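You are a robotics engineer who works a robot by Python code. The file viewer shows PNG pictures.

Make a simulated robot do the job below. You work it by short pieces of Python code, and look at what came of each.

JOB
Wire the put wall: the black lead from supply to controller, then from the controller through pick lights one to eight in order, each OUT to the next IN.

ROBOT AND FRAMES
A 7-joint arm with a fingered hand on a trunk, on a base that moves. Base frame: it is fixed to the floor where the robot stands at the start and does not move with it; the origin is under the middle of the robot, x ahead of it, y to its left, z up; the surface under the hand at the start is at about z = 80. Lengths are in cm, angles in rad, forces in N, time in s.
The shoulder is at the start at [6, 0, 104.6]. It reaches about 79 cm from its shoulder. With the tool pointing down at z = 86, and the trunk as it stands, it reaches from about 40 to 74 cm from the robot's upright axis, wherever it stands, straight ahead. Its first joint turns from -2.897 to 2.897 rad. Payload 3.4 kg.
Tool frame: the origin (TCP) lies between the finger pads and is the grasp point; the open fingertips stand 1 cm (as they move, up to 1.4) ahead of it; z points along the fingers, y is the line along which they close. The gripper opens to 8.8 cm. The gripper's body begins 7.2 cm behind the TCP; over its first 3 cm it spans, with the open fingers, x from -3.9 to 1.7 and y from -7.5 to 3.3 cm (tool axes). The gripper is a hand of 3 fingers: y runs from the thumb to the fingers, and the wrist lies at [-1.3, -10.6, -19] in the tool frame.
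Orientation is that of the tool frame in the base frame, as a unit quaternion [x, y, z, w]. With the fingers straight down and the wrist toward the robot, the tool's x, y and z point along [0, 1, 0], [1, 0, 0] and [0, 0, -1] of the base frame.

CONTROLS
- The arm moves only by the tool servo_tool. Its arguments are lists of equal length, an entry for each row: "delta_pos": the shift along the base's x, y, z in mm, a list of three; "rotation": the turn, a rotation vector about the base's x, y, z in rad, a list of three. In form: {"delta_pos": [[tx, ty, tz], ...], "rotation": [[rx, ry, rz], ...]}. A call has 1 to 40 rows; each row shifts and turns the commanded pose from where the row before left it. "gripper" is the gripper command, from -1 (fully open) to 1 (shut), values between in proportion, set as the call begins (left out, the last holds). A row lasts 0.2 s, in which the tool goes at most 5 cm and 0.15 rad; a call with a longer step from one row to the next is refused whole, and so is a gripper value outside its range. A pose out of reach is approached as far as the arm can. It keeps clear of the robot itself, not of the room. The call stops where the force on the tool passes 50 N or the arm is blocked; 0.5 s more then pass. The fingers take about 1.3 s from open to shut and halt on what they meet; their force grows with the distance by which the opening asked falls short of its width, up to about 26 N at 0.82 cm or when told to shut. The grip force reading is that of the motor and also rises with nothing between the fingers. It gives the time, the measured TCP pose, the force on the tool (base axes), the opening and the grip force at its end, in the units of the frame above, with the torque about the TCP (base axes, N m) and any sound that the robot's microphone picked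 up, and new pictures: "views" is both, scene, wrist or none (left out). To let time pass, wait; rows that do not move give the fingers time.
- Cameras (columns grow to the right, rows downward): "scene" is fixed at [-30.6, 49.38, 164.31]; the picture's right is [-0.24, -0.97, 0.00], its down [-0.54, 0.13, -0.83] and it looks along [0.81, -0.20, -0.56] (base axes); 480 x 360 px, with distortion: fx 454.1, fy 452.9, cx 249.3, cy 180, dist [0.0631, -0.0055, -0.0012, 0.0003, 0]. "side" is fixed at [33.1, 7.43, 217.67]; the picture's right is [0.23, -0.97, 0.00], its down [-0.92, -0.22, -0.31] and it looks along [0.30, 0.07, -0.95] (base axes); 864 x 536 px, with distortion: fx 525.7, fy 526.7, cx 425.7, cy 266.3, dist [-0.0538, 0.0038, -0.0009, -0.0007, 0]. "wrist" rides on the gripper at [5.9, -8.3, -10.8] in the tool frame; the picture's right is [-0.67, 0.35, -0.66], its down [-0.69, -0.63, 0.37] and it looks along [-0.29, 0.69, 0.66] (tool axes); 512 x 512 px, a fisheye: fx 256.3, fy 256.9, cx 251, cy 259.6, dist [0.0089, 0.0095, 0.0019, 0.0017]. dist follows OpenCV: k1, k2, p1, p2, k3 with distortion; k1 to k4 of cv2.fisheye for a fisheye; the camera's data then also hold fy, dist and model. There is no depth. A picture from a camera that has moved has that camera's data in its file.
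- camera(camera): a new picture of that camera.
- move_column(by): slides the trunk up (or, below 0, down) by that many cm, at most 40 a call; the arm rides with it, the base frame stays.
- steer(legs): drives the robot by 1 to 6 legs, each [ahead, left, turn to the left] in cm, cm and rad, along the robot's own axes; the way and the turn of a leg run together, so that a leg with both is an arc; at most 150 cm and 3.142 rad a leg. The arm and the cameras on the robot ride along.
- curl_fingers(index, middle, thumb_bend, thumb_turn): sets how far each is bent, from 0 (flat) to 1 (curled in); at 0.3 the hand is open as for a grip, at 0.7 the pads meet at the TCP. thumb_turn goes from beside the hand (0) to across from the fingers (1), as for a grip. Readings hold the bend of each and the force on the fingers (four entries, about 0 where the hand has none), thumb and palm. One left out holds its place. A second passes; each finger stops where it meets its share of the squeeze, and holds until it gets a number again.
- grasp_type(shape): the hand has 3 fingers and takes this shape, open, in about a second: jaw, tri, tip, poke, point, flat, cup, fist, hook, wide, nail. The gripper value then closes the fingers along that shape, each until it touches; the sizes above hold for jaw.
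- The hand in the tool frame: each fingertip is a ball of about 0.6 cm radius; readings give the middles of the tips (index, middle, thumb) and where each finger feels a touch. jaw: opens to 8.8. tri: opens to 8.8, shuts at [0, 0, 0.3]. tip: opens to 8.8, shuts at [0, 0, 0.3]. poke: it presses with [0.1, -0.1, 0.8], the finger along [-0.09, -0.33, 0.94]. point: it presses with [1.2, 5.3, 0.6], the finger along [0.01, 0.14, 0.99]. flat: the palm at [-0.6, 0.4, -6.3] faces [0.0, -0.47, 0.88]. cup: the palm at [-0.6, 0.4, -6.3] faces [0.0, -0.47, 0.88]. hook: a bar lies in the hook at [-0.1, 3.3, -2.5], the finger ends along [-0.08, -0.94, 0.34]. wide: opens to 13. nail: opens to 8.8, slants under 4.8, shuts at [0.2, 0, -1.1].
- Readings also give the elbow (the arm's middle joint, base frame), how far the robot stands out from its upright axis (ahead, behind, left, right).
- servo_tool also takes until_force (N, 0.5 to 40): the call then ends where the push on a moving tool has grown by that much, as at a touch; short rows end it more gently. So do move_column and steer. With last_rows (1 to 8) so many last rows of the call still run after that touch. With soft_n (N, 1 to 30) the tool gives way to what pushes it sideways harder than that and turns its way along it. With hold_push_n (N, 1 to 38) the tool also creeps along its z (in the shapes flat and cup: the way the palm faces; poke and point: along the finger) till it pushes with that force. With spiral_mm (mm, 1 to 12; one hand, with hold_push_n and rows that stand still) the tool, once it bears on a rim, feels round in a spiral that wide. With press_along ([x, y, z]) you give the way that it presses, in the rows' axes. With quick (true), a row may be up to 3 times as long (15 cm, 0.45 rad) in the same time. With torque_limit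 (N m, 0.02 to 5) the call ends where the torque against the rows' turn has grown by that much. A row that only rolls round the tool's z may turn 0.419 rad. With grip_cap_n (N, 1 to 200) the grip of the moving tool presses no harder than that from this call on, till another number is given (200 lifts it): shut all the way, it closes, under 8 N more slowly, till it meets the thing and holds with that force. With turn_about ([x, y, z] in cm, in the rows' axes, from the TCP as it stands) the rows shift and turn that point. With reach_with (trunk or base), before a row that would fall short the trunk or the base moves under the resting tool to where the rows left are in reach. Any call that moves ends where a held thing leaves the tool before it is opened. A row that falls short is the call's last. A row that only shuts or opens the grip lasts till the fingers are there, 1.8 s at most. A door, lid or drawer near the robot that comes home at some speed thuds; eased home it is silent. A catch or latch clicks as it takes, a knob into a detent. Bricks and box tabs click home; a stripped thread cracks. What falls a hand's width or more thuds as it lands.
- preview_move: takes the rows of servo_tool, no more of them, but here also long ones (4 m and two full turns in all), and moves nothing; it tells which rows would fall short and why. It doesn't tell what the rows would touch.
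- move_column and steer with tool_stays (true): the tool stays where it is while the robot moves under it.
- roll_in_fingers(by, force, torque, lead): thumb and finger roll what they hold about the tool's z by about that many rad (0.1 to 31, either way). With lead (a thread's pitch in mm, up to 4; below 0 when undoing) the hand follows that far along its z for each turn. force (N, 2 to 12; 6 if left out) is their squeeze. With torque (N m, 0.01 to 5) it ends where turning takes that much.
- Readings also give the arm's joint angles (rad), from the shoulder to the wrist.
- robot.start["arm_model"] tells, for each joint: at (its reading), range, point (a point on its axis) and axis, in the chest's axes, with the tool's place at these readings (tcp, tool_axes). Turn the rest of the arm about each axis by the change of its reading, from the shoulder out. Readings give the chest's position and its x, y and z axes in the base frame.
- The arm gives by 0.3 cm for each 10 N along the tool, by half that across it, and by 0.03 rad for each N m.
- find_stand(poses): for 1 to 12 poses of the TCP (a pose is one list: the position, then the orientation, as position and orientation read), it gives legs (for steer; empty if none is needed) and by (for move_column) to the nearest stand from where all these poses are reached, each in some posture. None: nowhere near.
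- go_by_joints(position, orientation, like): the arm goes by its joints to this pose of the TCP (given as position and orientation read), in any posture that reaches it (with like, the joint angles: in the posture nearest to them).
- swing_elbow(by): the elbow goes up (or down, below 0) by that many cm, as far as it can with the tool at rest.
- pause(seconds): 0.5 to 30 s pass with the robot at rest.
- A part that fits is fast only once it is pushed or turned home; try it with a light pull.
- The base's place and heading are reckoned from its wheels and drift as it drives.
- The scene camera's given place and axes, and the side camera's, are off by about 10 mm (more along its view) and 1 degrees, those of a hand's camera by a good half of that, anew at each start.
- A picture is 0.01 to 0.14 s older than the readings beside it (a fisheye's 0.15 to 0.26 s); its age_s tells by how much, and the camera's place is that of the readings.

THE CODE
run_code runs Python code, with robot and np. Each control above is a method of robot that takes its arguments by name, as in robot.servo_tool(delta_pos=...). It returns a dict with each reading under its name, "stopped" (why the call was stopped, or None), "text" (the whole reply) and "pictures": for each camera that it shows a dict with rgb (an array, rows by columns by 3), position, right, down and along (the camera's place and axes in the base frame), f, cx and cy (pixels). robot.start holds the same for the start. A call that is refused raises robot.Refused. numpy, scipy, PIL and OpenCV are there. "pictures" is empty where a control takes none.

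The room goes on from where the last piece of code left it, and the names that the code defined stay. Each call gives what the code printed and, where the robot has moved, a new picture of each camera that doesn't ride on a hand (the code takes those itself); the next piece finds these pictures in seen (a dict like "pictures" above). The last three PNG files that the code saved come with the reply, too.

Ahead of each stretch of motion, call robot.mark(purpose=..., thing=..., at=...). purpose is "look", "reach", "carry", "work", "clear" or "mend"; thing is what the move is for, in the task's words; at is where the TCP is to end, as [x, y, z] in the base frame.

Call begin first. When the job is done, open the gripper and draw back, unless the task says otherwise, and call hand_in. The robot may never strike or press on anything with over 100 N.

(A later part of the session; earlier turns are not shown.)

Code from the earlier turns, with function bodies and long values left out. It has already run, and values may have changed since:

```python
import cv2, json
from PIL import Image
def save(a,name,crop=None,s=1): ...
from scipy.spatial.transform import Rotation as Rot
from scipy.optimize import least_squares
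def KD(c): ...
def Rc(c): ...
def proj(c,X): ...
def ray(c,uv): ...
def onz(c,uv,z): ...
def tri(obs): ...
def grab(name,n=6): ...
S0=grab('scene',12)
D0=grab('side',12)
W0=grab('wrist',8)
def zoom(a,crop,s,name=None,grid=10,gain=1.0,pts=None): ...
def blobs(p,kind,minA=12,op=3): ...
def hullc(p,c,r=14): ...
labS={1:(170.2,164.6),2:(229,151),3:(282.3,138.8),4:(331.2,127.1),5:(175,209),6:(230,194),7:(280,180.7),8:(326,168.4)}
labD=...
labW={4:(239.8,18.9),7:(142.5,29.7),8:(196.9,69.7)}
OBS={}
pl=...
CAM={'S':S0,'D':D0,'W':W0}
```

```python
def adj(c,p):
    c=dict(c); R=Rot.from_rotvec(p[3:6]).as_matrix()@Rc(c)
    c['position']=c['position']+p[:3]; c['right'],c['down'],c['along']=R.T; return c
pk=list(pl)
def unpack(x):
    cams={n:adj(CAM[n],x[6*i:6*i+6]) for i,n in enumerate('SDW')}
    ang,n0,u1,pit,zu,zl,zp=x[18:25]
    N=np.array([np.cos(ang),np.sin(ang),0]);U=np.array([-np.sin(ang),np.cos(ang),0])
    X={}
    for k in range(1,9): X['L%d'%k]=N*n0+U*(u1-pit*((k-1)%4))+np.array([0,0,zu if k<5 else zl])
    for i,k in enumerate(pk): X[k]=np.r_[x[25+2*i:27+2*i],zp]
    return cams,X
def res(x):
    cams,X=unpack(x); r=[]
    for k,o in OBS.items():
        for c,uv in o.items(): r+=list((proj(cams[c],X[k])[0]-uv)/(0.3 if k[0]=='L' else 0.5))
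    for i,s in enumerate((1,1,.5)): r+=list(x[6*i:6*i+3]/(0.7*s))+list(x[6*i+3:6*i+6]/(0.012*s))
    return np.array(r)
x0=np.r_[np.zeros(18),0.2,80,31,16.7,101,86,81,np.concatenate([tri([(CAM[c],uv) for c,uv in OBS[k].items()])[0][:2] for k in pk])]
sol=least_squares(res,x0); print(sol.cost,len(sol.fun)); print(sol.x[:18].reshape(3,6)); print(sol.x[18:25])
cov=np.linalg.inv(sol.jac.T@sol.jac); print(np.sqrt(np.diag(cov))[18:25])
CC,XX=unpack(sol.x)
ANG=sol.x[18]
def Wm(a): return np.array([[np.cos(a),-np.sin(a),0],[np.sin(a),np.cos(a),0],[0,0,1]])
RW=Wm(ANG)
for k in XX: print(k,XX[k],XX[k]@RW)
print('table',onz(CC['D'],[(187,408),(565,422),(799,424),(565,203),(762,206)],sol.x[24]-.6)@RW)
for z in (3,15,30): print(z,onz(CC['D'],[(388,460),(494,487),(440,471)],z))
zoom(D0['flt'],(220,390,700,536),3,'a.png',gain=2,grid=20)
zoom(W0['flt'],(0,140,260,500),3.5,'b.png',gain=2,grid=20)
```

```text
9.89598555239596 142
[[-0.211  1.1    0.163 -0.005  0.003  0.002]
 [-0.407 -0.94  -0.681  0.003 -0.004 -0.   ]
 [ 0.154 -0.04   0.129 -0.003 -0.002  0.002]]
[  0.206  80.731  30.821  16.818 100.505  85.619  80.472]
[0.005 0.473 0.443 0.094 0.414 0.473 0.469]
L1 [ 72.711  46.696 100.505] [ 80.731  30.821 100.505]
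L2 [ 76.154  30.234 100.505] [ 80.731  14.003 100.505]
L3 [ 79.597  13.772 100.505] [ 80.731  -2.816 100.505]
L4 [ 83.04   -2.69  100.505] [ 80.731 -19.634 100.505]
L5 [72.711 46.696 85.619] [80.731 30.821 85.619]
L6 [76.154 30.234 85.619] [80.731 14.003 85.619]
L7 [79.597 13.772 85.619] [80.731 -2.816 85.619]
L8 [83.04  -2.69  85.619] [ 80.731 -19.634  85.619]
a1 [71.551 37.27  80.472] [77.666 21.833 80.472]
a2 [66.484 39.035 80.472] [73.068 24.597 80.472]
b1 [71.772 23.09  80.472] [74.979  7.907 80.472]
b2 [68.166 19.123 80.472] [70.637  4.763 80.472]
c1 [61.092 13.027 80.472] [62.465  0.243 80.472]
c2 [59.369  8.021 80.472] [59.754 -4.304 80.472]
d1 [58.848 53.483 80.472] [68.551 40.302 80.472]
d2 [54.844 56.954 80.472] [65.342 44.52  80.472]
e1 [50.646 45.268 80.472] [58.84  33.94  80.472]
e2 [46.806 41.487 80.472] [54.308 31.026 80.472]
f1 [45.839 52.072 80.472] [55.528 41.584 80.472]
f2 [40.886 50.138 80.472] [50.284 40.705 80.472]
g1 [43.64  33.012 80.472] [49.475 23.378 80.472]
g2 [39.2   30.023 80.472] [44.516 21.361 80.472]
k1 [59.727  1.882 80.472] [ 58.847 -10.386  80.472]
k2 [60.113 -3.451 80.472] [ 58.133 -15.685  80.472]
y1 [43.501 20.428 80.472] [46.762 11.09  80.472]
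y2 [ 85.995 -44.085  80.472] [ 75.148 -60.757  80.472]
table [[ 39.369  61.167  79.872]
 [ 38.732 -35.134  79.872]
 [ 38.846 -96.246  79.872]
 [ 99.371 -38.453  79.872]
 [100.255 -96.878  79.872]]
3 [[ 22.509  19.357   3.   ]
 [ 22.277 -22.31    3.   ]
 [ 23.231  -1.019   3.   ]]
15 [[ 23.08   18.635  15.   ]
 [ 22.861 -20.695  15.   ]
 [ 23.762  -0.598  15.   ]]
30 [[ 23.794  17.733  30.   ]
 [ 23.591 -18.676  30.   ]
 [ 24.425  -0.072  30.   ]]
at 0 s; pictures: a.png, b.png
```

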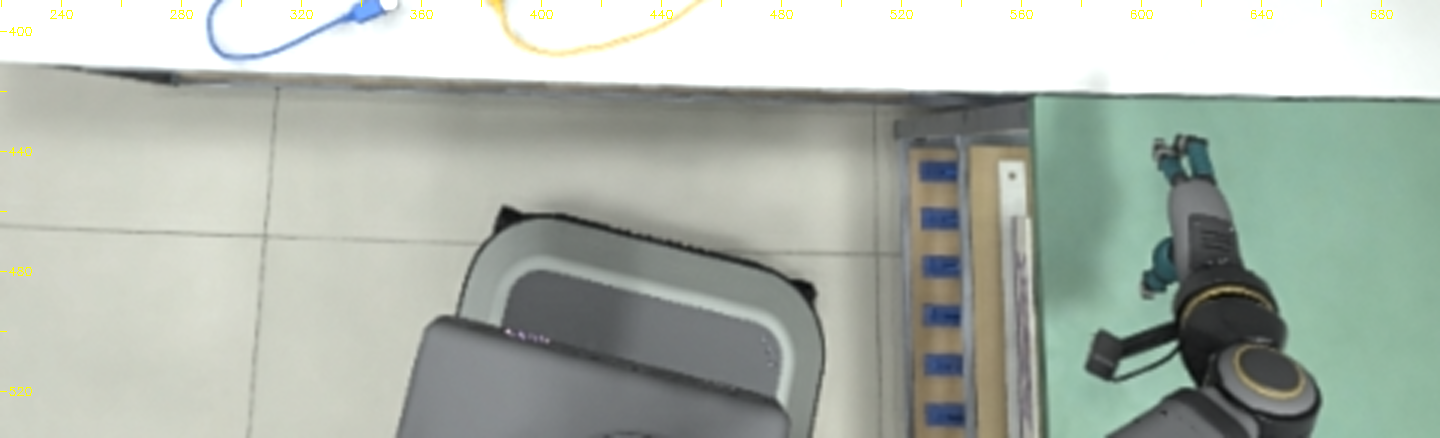

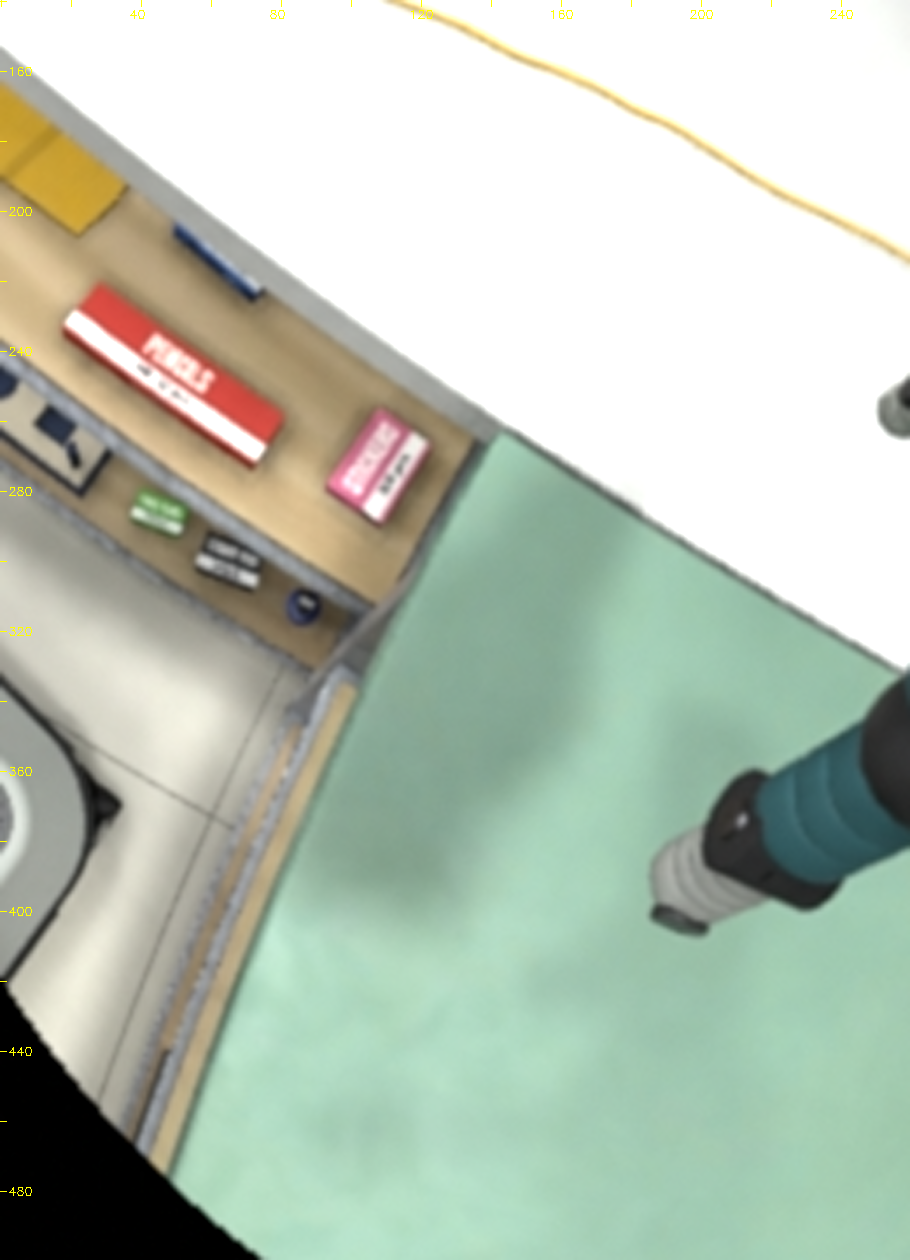

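```python
AM=robot.start['arm_model']
q0=np.array(AM['at']); QR=np.array(AM['range']); AP=np.array(AM['point']); AX=np.array(AM['axis']); AX/=np.linalg.norm(AX,axis=1,keepdims=True)
T0p=np.array(AM['tcp']); T0R=np.array(AM['tool_axes']).T; u_,s_,v_=np.linalg.svd(T0R); T0R=u_@v_
def rodr(a,t):
    K=np.array([[0,-a[2],a[1]],[a[2],0,-a[0]],[-a[1],a[0],0]]); return np.eye(3)+np.sin(t)*K+(1-np.cos(t))*K@K
def fk(q):
    R=np.eye(3); t=np.zeros(3); pts=[]; axs=[]
    for i in range(7):
        p=R@AP[i]+t; a=R@AX[i]; pts.append(p); axs.append(a)
        Ri=rodr(a,q[i]-q0[i]); R=Ri@R; t=Ri@(t-p)+p
    return R@T0p+t,R@T0R,np.array(pts),np.array(axs)
def ik(p,R,q,it=60,mid=0.0):
    q=np.array(q,float)
    for k in range(it):
        pp,RR,pts,axs=fk(q)
        e=np.r_[(p-pp)/20,Rot.from_matrix(R@RR.T).as_rotvec()]
        if np.abs(e).max()<3e-4 and not mid: break
        J=np.vstack([np.cross(axs,pp-pts).T/20,axs.T])
        w=np.ones(7)
        for _ in range(3):
            Jw=J*w; Ji=(Jw.T@np.linalg.inv(Jw@Jw.T+2e-3*np.eye(6))); dq=w*(Ji@e)
            if mid:
                g=-((q-QR.mean(1))/(np.diff(QR,axis=1)[:,0]/2))**5*mid*(k<it-8)
                dq+=w*((np.eye(7)-np.linalg.pinv(Jw)@Jw)@g)
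            bad=((q+dq>QR[:,1]-.02)&(dq>0))|((q+dq<QR[:,0]+.02)&(dq<0))
            if not (bad&(w>0)).any(): break
            w[bad]=0
        q=np.clip(q+dq*min(1,.4/max(1e-9,np.abs(dq).max())),QR[:,0]+.02,QR[:,1]-.02)
    pp,RR,pts,axs=fk(q)
    return q,np.linalg.norm(p-pp)+20*Rot.from_matrix(R@RR.T).magnitude(),pts
def Rgrip(psi,th,opt='A'):
    # psi: heading of the plug tip (wall frame), th: lean of the fingers from vertical toward the tip
    d=np.array([np.cos(psi),np.sin(psi),0]); up=np.array([0,0,1.])
    z=np.sin(th)*d-np.cos(th)*up; x=(np.cos(th)*d+np.sin(th)*up)*(-1 if opt=='A' else 1)
    return np.array([x,np.cross(z,x),z]).T
print(fk(q0)[2]); print(np.linalg.norm(AP[3]-AP[1]),np.linalg.norm(AP[5]-AP[3]))
rng=np.random.default_rng(0)
for opt in 'AB':
  for th in (25,40,55):
    for zs,cz in ((85.6,104.6),(100.5,104.6),(100.5,111)):
        s=''
        for du in range(-40,50,5):
            q,e,pts=ik(np.array([79-13,du,zs-cz]),Rgrip(0,np.radians(th),opt),[-(du-10*(1 if opt=='A' else -1))/60,.9,0,1.0,.5*(1 if opt=='B' else -1),.5,0 if opt=='A' else 2.5])
            s+=' %4.2f'%q[3] if e<.1 else '    -'
        print(opt,th,zs,cz,s)
print('                 ',''.join('%5d'%d for d in range(-40,50,5)))
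```

```text
[[  6.05   0.   -15.32]
 [  6.05   0.     0.03]
 [  7.27  -1.83   7.53]
 [ 11.83  -8.91  24.05]
 [ 17.24 -17.74  22.22]
 [ 26.82 -33.53  11.97]
 [ 31.02 -33.53   6.38]]
26.263223336064442 31.253334222127407
A 25 85.6 104.6     -    -    -    -    -    - 0.53 0.80 0.93 1.01 1.03 1.02 0.95 0.84 0.62    -    -    -
A 25 100.5 104.6     -    -    -    -    -    -    - 0.52 0.73 0.83 0.86 0.84 0.76 0.59    -    -    -    -
A 25 100.5 111     -    -    -    -    -    - 0.38 0.73 0.88 0.96 0.99 0.97 0.91 0.78 0.52    -    -    -
A 40 85.6 104.6     -    -    -    -    - 0.82 1.04 1.18 1.28 1.34 1.36 1.34 1.30 1.21 1.08 0.88 0.50    -
A 40 100.5 104.6     -    -    -    -    - 0.68 0.94 1.10 1.20 1.26 1.28 1.27 1.22 1.12 0.98 0.76    -    -
A 40 100.5 111     -    -    -    -    - 0.81 1.03 1.18 1.27 1.33 1.35 1.34 1.29 1.20 1.07 0.87 0.48    -
A 55 85.6 104.6     -    -    -    -    - 1.10 1.27 1.40 1.48 1.53 1.55 1.54 1.50 1.42 1.30 1.14 0.91 0.46
A 55 100.5 104.6     -    -    -    -    -    - 1.26 1.39 1.47 1.53 1.55 1.53 1.49 1.41 1.30 1.14 0.90 0.42
A 55 100.5 111     -    -    -    -    - 1.14 1.31 1.43 1.51 1.56 1.58 1.57 1.53 1.45 1.34 1.18 0.96 0.57
B 25 85.6 104.6     - 0.64 0.90 1.06 1.15 1.20 1.22 1.19 1.13 1.03 0.85 0.53    -    -    -    -    -    -
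B 25 100.5 104.6     -    - 0.73 0.92 1.03 1.09 1.10 1.08 1.01 0.88 0.67    -    -    -    -    -    -    -
B 25 100.5 111     - 0.58 0.87 1.03 1.13 1.18 1.19 1.17 1.11 1.00 0.82 0.45    -    -    -    -    -    -
B 40 85.6 104.6  0.77 1.04 1.21 1.33 1.41 1.46 1.47 1.45 1.40 1.31 1.18 0.99 0.68    -    -    -    -    -
B 40 100.5 104.6  0.69 0.98 1.16 1.29 1.37 1.42 1.43 1.41 1.35 1.26 1.13 0.93 0.58    -    -    -    -    -
B 40 100.5 111  0.79 1.05 1.22 1.34 1.42 1.47 1.48 1.46 1.41 1.32 1.19 1.00 0.71    -    -    -    -    -
B 55 85.6 104.6  1.00 1.22 1.37 1.48 1.56 1.60 1.61 1.59 1.54 1.46 1.34 1.17 0.94 0.49    -    -    -    -
B 55 100.5 104.6  1.05 1.25 1.40 1.51 1.59 1.63 1.64 1.62 1.57 1.49 1.37 1.21 0.98 0.60    -    -    -    -
B 55 100.5 111  1.07 1.28 1.43 1.53 1.61 1.65 1.66 1.64 1.59 1.51 1.39 1.23 1.01 0.65    -    -    -    -
                    -40  -35  -30  -25  -20  -15  -10   -5    0    5   10   15   20   25   30   35   40   45
at 0 s; pictures: none, as the robot has not moved
```

```python
def multi(p,R,n=25):
    out=[]
    for i in range(n):
        qs=QR[:,0]+rng.random(7)*(QR[:,1]-QR[:,0]); qs[0]=-np.arctan2(p[1],p[0]-6)+rng.normal()*.3; qs[1]=.8; qs[2]=rng.normal()*.4; qs[3]=1
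        q,e,pts=ik(p,R,qs,50,mid=.3)
        if e<.1: out.append((float(np.min(np.minimum(q-QR[:,0],QR[:,1]-q))),q,pts))
    out.sort(key=lambda t:-t[0]); return out
for opt in 'AB':
  for th in (25,35):
    for u0 in (-4,2,8):
        o=multi(np.array([58.8-12.5,-10.4-u0,80.5-104.6]),Rgrip(np.radians(175),np.radians(th),opt),10)
        print(opt,th,u0,[(round(m,2),q.round(2).tolist()) for m,q,_ in o[:1]])
a=zoom(W0['flt'],(55,45,130,120),10,gain=1.6); b=zoom(S0['flt'],(150,270,225,345),10,gain=1.2)
Image.fromarray(np.hstack([a,b])).save('a.png')
a=zoom(D0['flt'],(425,305,500,380),10,gain=1.3); b=zoom(S0['flt'],(295,190,370,265),10,gain=1.2)
Image.fromarray(np.hstack([a,b])).save('b.png')
```

```text
A 25 -4 [(0.72, [-0.5, 1.07, -0.64, 1.38, -0.05, 1.29, 1.55])]
A 25 2 [(0.8, [-0.39, 1.08, -0.67, 1.38, -0.07, 1.21, 1.46])]
A 25 8 [(0.84, [-0.18, 1.05, -0.54, 1.34, -0.24, 1.17, 1.45])]
A 35 -4 [(0.5, [-0.41, 1.19, -0.6, 1.15, -0.06, 1.5, 1.44])]
A 35 2 [(0.58, [-0.39, 1.27, -0.8, 1.15, 0.08, 1.43, 1.27])]
A 35 8 [(0.62, [-0.18, 1.23, -0.64, 1.1, -0.12, 1.38, 1.28])]
B 25 -4 [(0.56, [0.63, 1.17, 0.49, 1.12, 0.1, 1.45, -1.67])]
B 25 2 [(0.4, [0.76, 1.33, 0.7, 0.9, -0.15, 1.61, -1.64])]
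B 25 8 [(0.12, [0.62, 1.5, 0.34, 0.39, 0.11, 1.88, -1.82])]
B 35 -4 [(0.32, [0.55, 1.34, 0.49, 0.83, 0.07, 1.69, -1.54])]
B 35 2 [(0.07, [0.54, 1.54, 0.48, 0.41, 0.01, 1.93, -1.61])]
B 35 8 []
at 0 s; pictures: a.png, b.png
```

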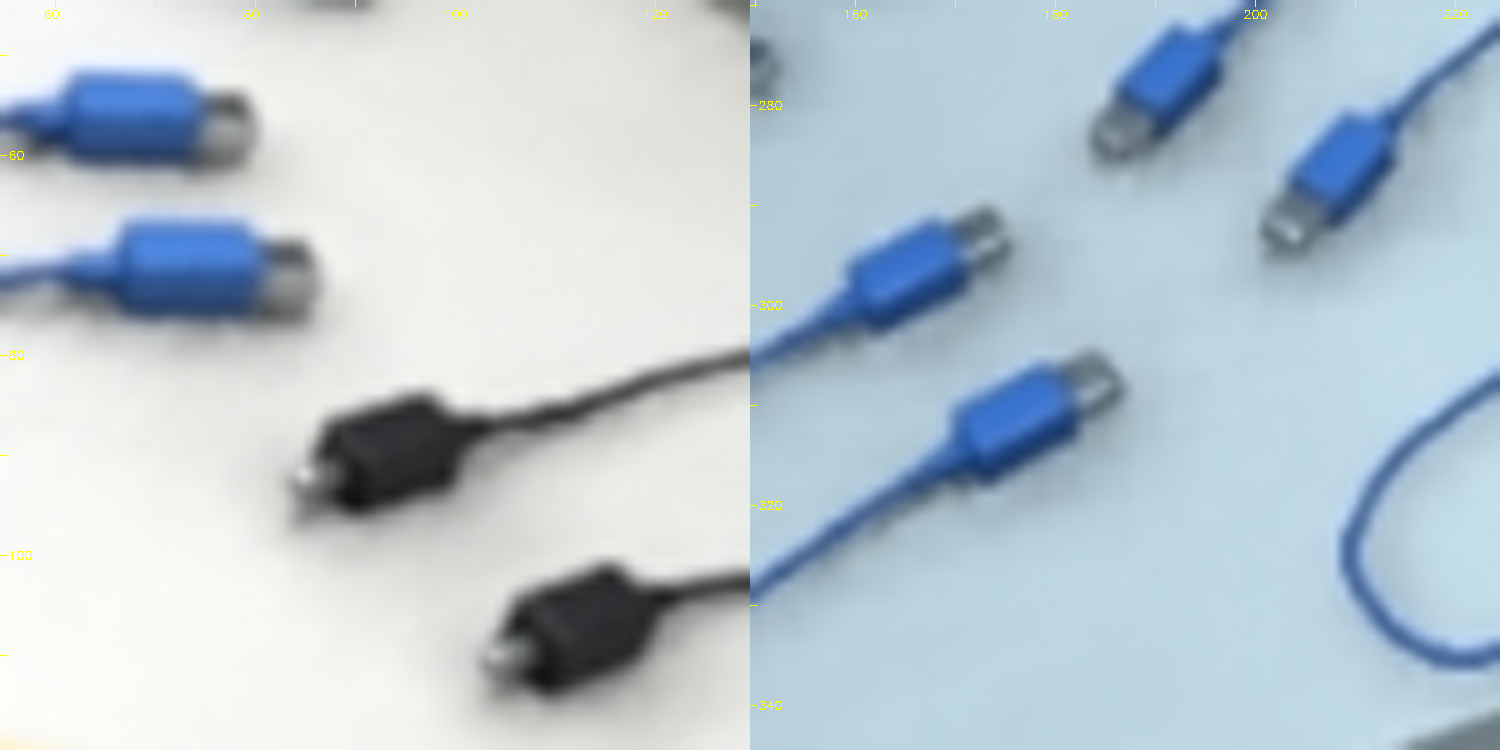

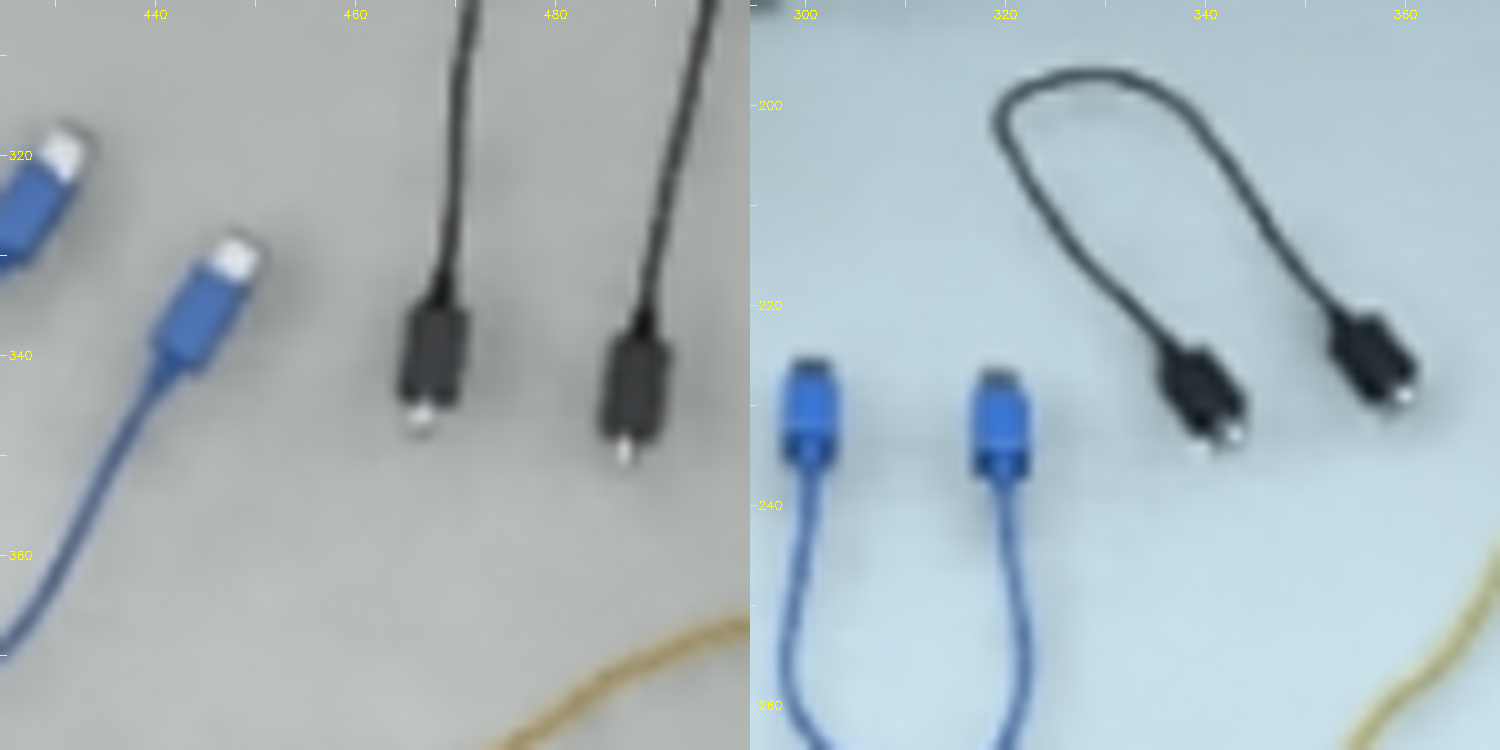

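```python
import pickle,time
TW=dict(R=RW.copy(),t=np.zeros(3))   # odom = R @ wall + t
def w2o(p): return TW['R']@np.array(p,float)+TW['t']
def o2w(p): return TW['R'].T@(np.array(p,float)-TW['t'])
LAST=robot.start; LOG=[]
def upd(r):
    global LAST
    LAST=r; LOG.append({k:v for k,v in r.items() if k!='pictures'}); return r
def pose_o(r=None):
    r=r or LAST; return np.array(r['position'],float),Rot.from_quat(r['orientation']).as_matrix()
def pose_w(r=None):
    p,R=pose_o(r); return o2w(p),TW['R'].T@R
def base_w():
    x,y,h=LAST['robot x, y, heading']; p=o2w([x,y,0]); return p[0],p[1],h-np.arctan2(TW['R'][1,0],TW['R'][0,0])
def show(r=None):
    r=r or LAST; p,R=pose_w(r)
    print('t',r['t'],'stop',r['stopped'],'W',p.round(2),'F',(TW['R'].T@np.array(r['contact_force'])).round(1),'open',r['opening'],r['finger_force'],'q',np.round(r['joint angles'],2),'chest',r['chest position'][2])
    ex={k:v for k,v in r.items() if k not in robot.start and k!='pictures'}
    if ex: print('   ',ex)
def leg_to(n,u,h=0.):
    bn,bu,bh=base_w(); d=Wm(bh)[:2,:2].T@np.array([n-bn,u-bu]); t=h-bh
    V=np.eye(2) if abs(t)<1e-5 else np.array([[np.sin(t),-(1-np.cos(t))],[1-np.cos(t),np.sin(t)]])/t
    a=np.linalg.solve(V,d); return [float(a[0]),float(a[1]),float(t)]
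lg=leg_to(12.5,-4); print(lg)
robot.mark(purpose='reach',thing='black lead',at=w2o([49.5,-32,97.5]).tolist())
r=upd(robot.steer(legs=[lg])); show(); print(r['text']); print(base_w())
```

```text
[12.953703665905028, -2.5925108532845504, 0.21118570204382714]
t 1.5 stop None W [ 49.58 -36.1   97.52] F [0.3 0.1 0.6] open 8.75 0.0 q [ 0.99  0.29 -0.04  1.79  0.77  0.85 -1.48] chest 104.61
t: 1.5
position: [55.92, -25.19, 97.52]
orientation: [0.63, 0.777, 0.0, 0.0]
contact_force: [0.3, 0.2, 0.6]
moment: [0.0, 0.02, -0.02]
opening: 8.75
finger_force: 0.0
shape: jaw
bend: [0.3, 0.3, 0.3, 0.97]
finger forces: [0.1, 0.1, 0.0, 0.0, 0.1, 0.0]
fingertips: [[0.47, 4.86, 0.19], [-0.93, 5.05, 0.32], [0.0, -5.02, 0.07]]
joint angles: [0.986, 0.286, -0.037, 1.792, 0.766, 0.85, -1.477]
elbow: [25.99, -7.59, 128.26]
trunk travel left (down, up): [-51.9, 7.1]
robot x, y, heading: [12.98, -0.8, 0.206]
stands out: [43.7, 27.1, 28.0, 37.9]
chest position: [12.9, -1.28, 104.61]
chest axes: [[0.9784, 0.2069, 0.0003], [-0.2069, 0.9784, 0.0001], [-0.0003, -0.0001, 1.0]]
(np.float64(12.541287351143117), np.float64(-3.4404231681666197), np.float64(-0.00018570204382714617))
at 2 s; pictures: scene, side
```

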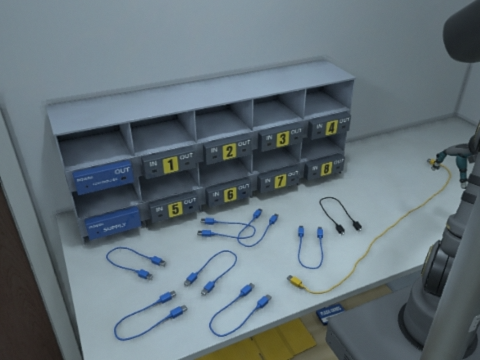

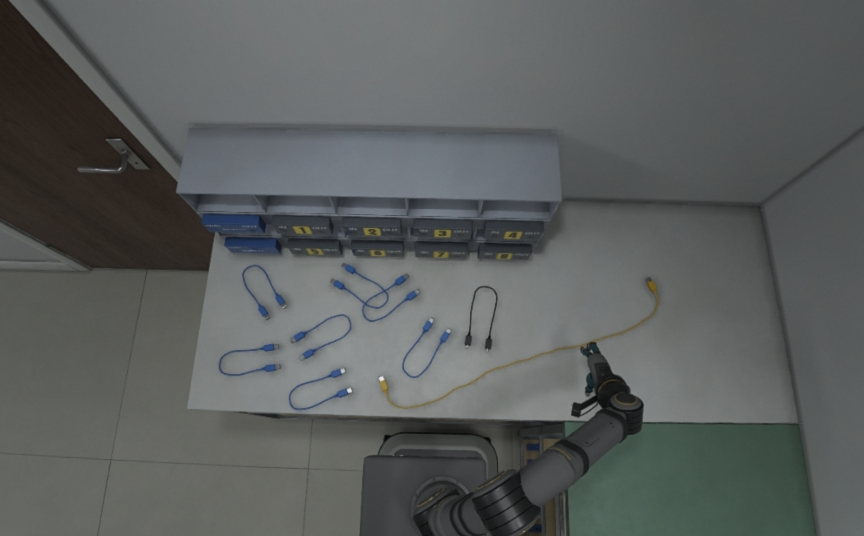

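```python
from scipy.spatial.transform import Slerp
from scipy.interpolate import PchipInterpolator
PICS=[]
def wpic(n=4,tag=''):
    p=grab('wrist',n); p['tool']=pose_o(); p['stand']=STAND; p['tag']=tag; p['q']=LAST['joint angles']; PICS.append(p); return p
STAND=1
W0['tool']=pose_o(robot.start); W0['stand']=0; W0['tag']='start'; PICS.append(W0)
def rows_for(wps,v=3.6,w=0.12,start=None,ease=True,nmin=1):
    # wps: list of (p,R) in the wall frame; smooth path through them
    p0,R0=start or pose_w()
    Ps=[p0]+[np.array(p,float) for p,R in wps]; Rs=[R0]
    for p,R in wps: Rs.append(Rs[-1] if R is None else R)
    L=[max(np.linalg.norm(Ps[i+1]-Ps[i])/v,Rot.from_matrix(Rs[i+1]@Rs[i].T).magnitude()/w,1e-3) for i in range(len(wps))]
    s=np.r_[0,np.cumsum(L)]
    f=PchipInterpolator(s,np.array(Ps)) if len(wps)>1 else (lambda x:Ps[0]+np.outer(x/s[-1],Ps[1]-Ps[0]))
    g=Slerp(s,Rot.from_matrix(np.array(Rs)))
    n=max(nmin,int(np.ceil(s[-1]))+(2 if ease and s[-1]>1 else 0))
    while True:
        wt=np.ones(n)
        if ease and n>=4: wt[0]=wt[-1]=.35; wt[1]=wt[-2]=.75
        elif ease and n==3: wt[0]=wt[-1]=.6
        x=np.clip(np.r_[0,np.cumsum(wt)]/wt.sum()*s[-1],0,s[-1])
        PP=f(x); RR=g(x)
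        dp=np.diff(PP,axis=0)@TW['R'].T; dr=(RR[1:]*RR[:-1].inv()).as_rotvec()@TW['R'].T
        if np.linalg.norm(dp,axis=1).max()<4.9 and np.linalg.norm(dr,axis=1).max()<0.147: break
        n+=1
    return (dp*10).tolist(),dr.tolist(),PP,RR
def prev(wps,**k):
    dp,dr,PP,RR=rows_for(wps,**k)
    if len(dp)>40:
        idx=np.unique(np.linspace(0,len(dp),41).round().astype(int)); PP=PP[idx]; RR=RR[idx]
        dp=(np.diff(PP,axis=0)@TW['R'].T*10).tolist(); dr=((RR[1:]*RR[:-1].inv()).as_rotvec()@TW['R'].T).tolist()
    r=robot.preview_move(delta_pos=dp,rotation=dr); print(len(dp),'rows:',r['text']); return r
def go(wps,v=3.6,w=0.12,ease=True,nmin=1,start=None,**k):
    dp,dr,PP,RR=rows_for(wps,v,w,start,ease,nmin)
    for i in range(0,len(dp),40):
        r=upd(robot.servo_tool(delta_pos=dp[i:i+40],rotation=dr[i:i+40],**k))
        if r['stopped']: break
    show(); p,R=pose_w()
    print('   err',(p-PP[-1]).round(2),np.degrees((Rot.from_matrix(R)*RR[-1].inv()).as_rotvec()).round(2))
    return r
def G(psi,th,opt='B'): return Rgrip(np.radians(psi),np.radians(th),opt)
wpic(tag='stand1')
path=[([55,-20,93],G(135,15)),([59.5,-10.4,86],G(174,27)),([58.8,-10.4,81],None)]
prev(path)
prev(path+[([58,-10,100],G(150,27)),([56,-5,113],G(90,27)),([58,0,114],G(0,27))])
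zoom(PICS[-1]['flt'],(0,0,512,512),2,'a.png',gain=1.3,grid=20)
```

```text
17 rows: every row is in reach
fingertips at the last pose, as now bent (base frame): [[58.8, 6.7, 81.0], [60.0, 7.0, 80.3], [60.3, -3.1, 80.9]]
40 rows: every row is in reach
fingertips at the last pose, as now bent (base frame): [[58.5, 7.2, 114.0], [57.3, 6.9, 113.3], [56.0, 16.8, 113.9]]
at 2 s; pictures: scene, side, a.png
```

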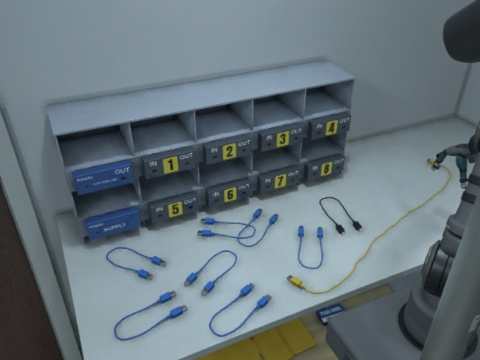

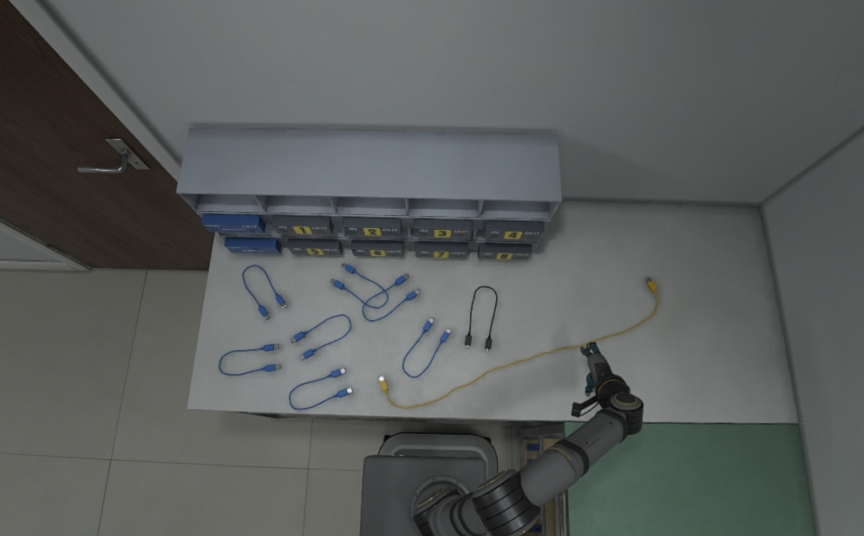

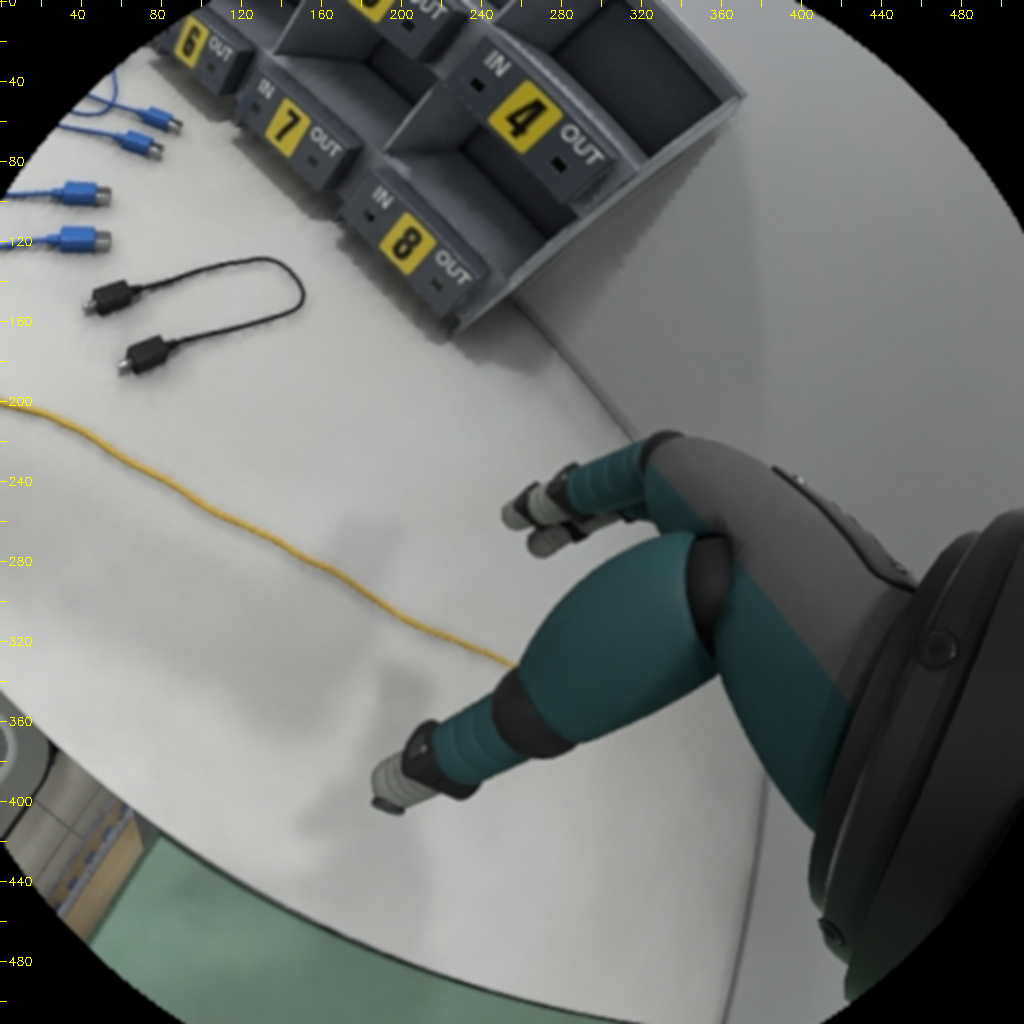

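```python
robot.mark(purpose='reach',thing='black lead plug',at=w2o([58.8,-10.4,81]).tolist())
go([([56,-19,92],G(130,14))],gripper=0.0)
wpic(tag='way1'); print(LAST['fingertips'],LAST['bend'])
go([([59.8,-10.4,86],G(174,27))])
wpic(tag='hover k1'); print(LAST['fingertips'])
zoom(PICS[-2]['flt'],(0,0,512,512),2.5,'a.png',gain=1.3,grid=20)
zoom(PICS[-1]['flt'],(0,0,512,512),2.5,'b.png',gain=1.3,grid=20)
```

```text
t 3.9 stop None W [ 56.07 -18.92  91.97] F [0.4 0.  0.8] open 4.4 0.0 q [ 0.8   0.51  0.16  1.7   0.68  1.12 -1.64] chest 104.61
    {"joints allow a turn about the tool's z of": [3.665, -1.396]}
   err [ 0.07  0.08 -0.03] [-0.07 -0.11 -0.15]
[[0.55, 2.79, 0.31], [-0.94, 2.75, 0.37], [-0.04, -2.99, 0.3]] [0.5, 0.5, 0.5, 1.0]
t 6.2 stop None W [ 59.99 -10.49  85.84] F [ 0.2 -0.2 -0.1] open 4.4 0.0 q [ 0.47  1.09  0.24  0.99  0.34  1.64 -1.68] chest 104.61
    {"joints allow a turn about the tool's z of": [3.665, -0.349]}
   err [ 0.19 -0.09 -0.16] [-0.07  0.11  0.22]
[[0.55, 2.79, 0.31], [-0.94, 2.75, 0.37], [-0.04, -2.99, 0.3]]
at 6 s; pictures: scene, side, a.png, b.png
```

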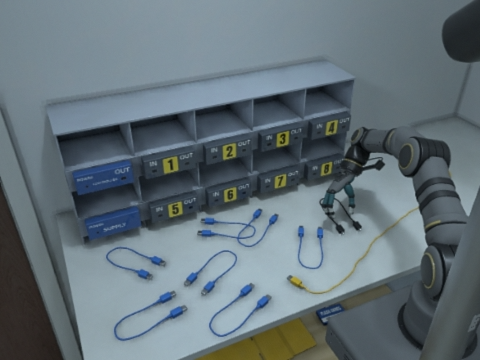

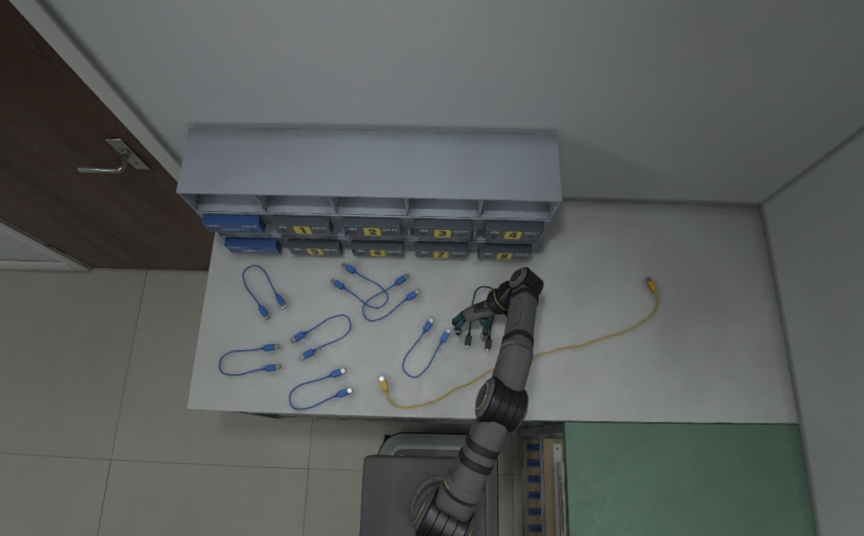

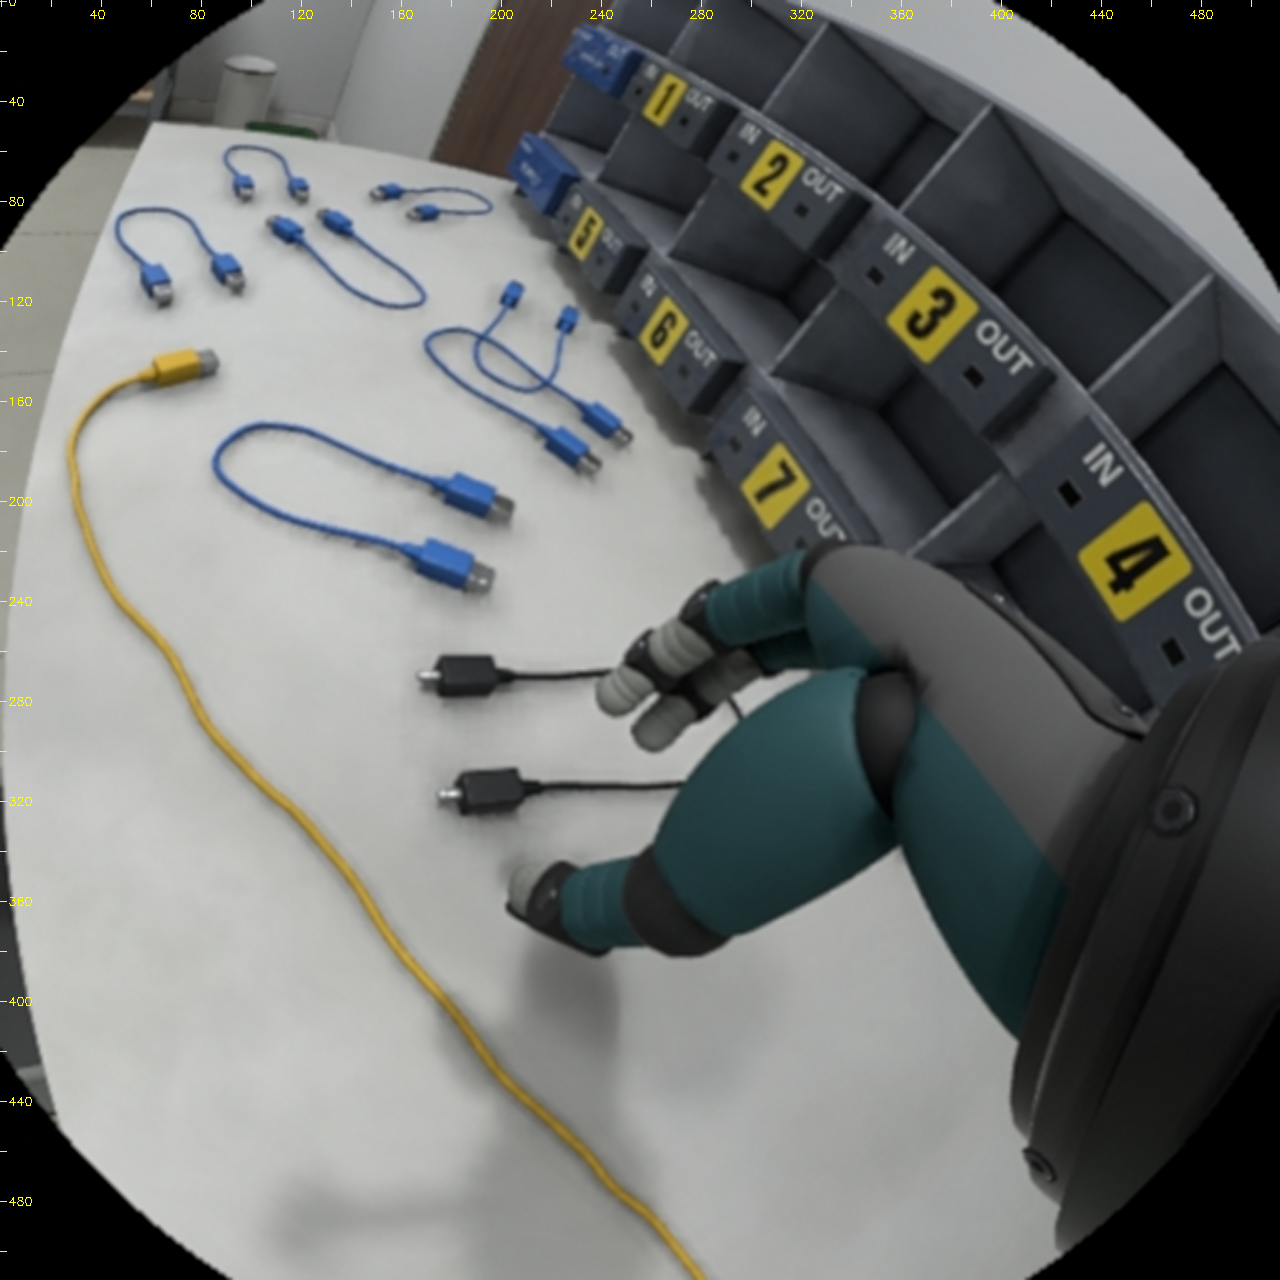

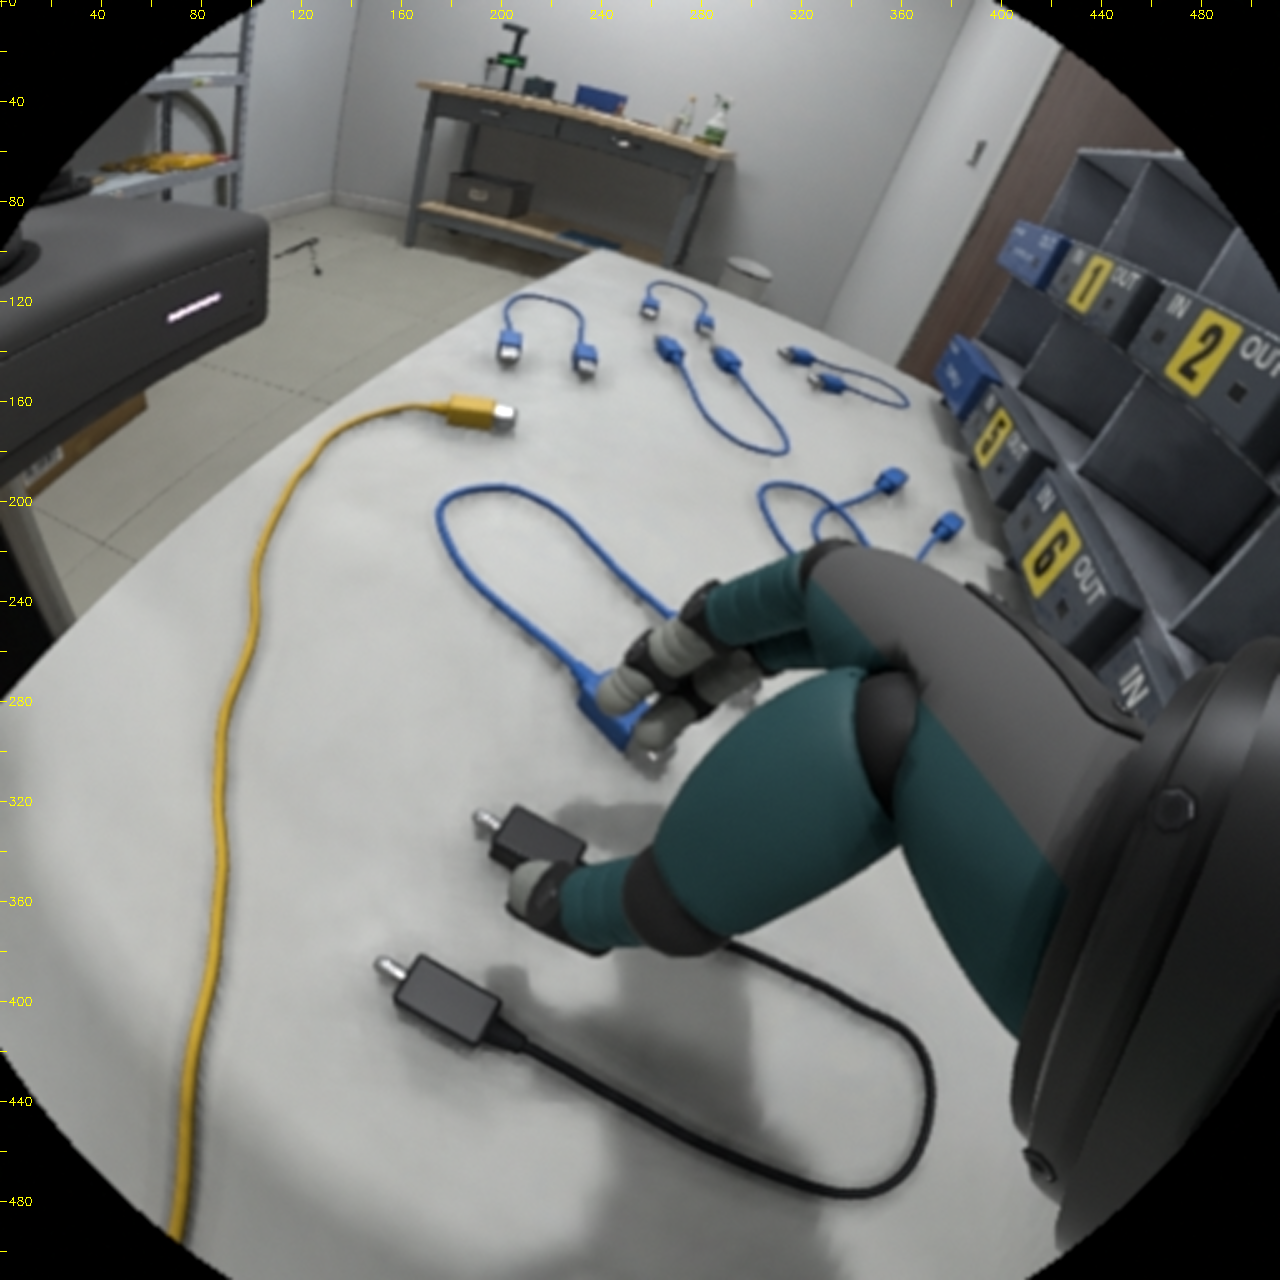

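```python
p1,p2,p3=PICS[1],PICS[2],PICS[3]
a=zoom(p2['flt'],(150,160,250,260),8,gain=1.4); b=zoom(p2['flt'],(150,245,250,345),8,gain=1.4)
Image.fromarray(np.hstack([a,b])).save('a.png')
a=zoom(p2['flt'],(400,170,500,290),7,gain=2.6); b=zoom(p2['flt'],(325,70,425,190),7,gain=2.6)
Image.fromarray(np.hstack([a,b])).save('b.png')
a=zoom(p3['flt'],(140,310,260,430),7,gain=1.4); b=zoom(p3['flt'],(160,110,280,230),7,gain=1.3)
Image.fromarray(np.hstack([a,b])).save('c.png')
```

```text
at 6 s; pictures: a.png, b.png, c.png
```

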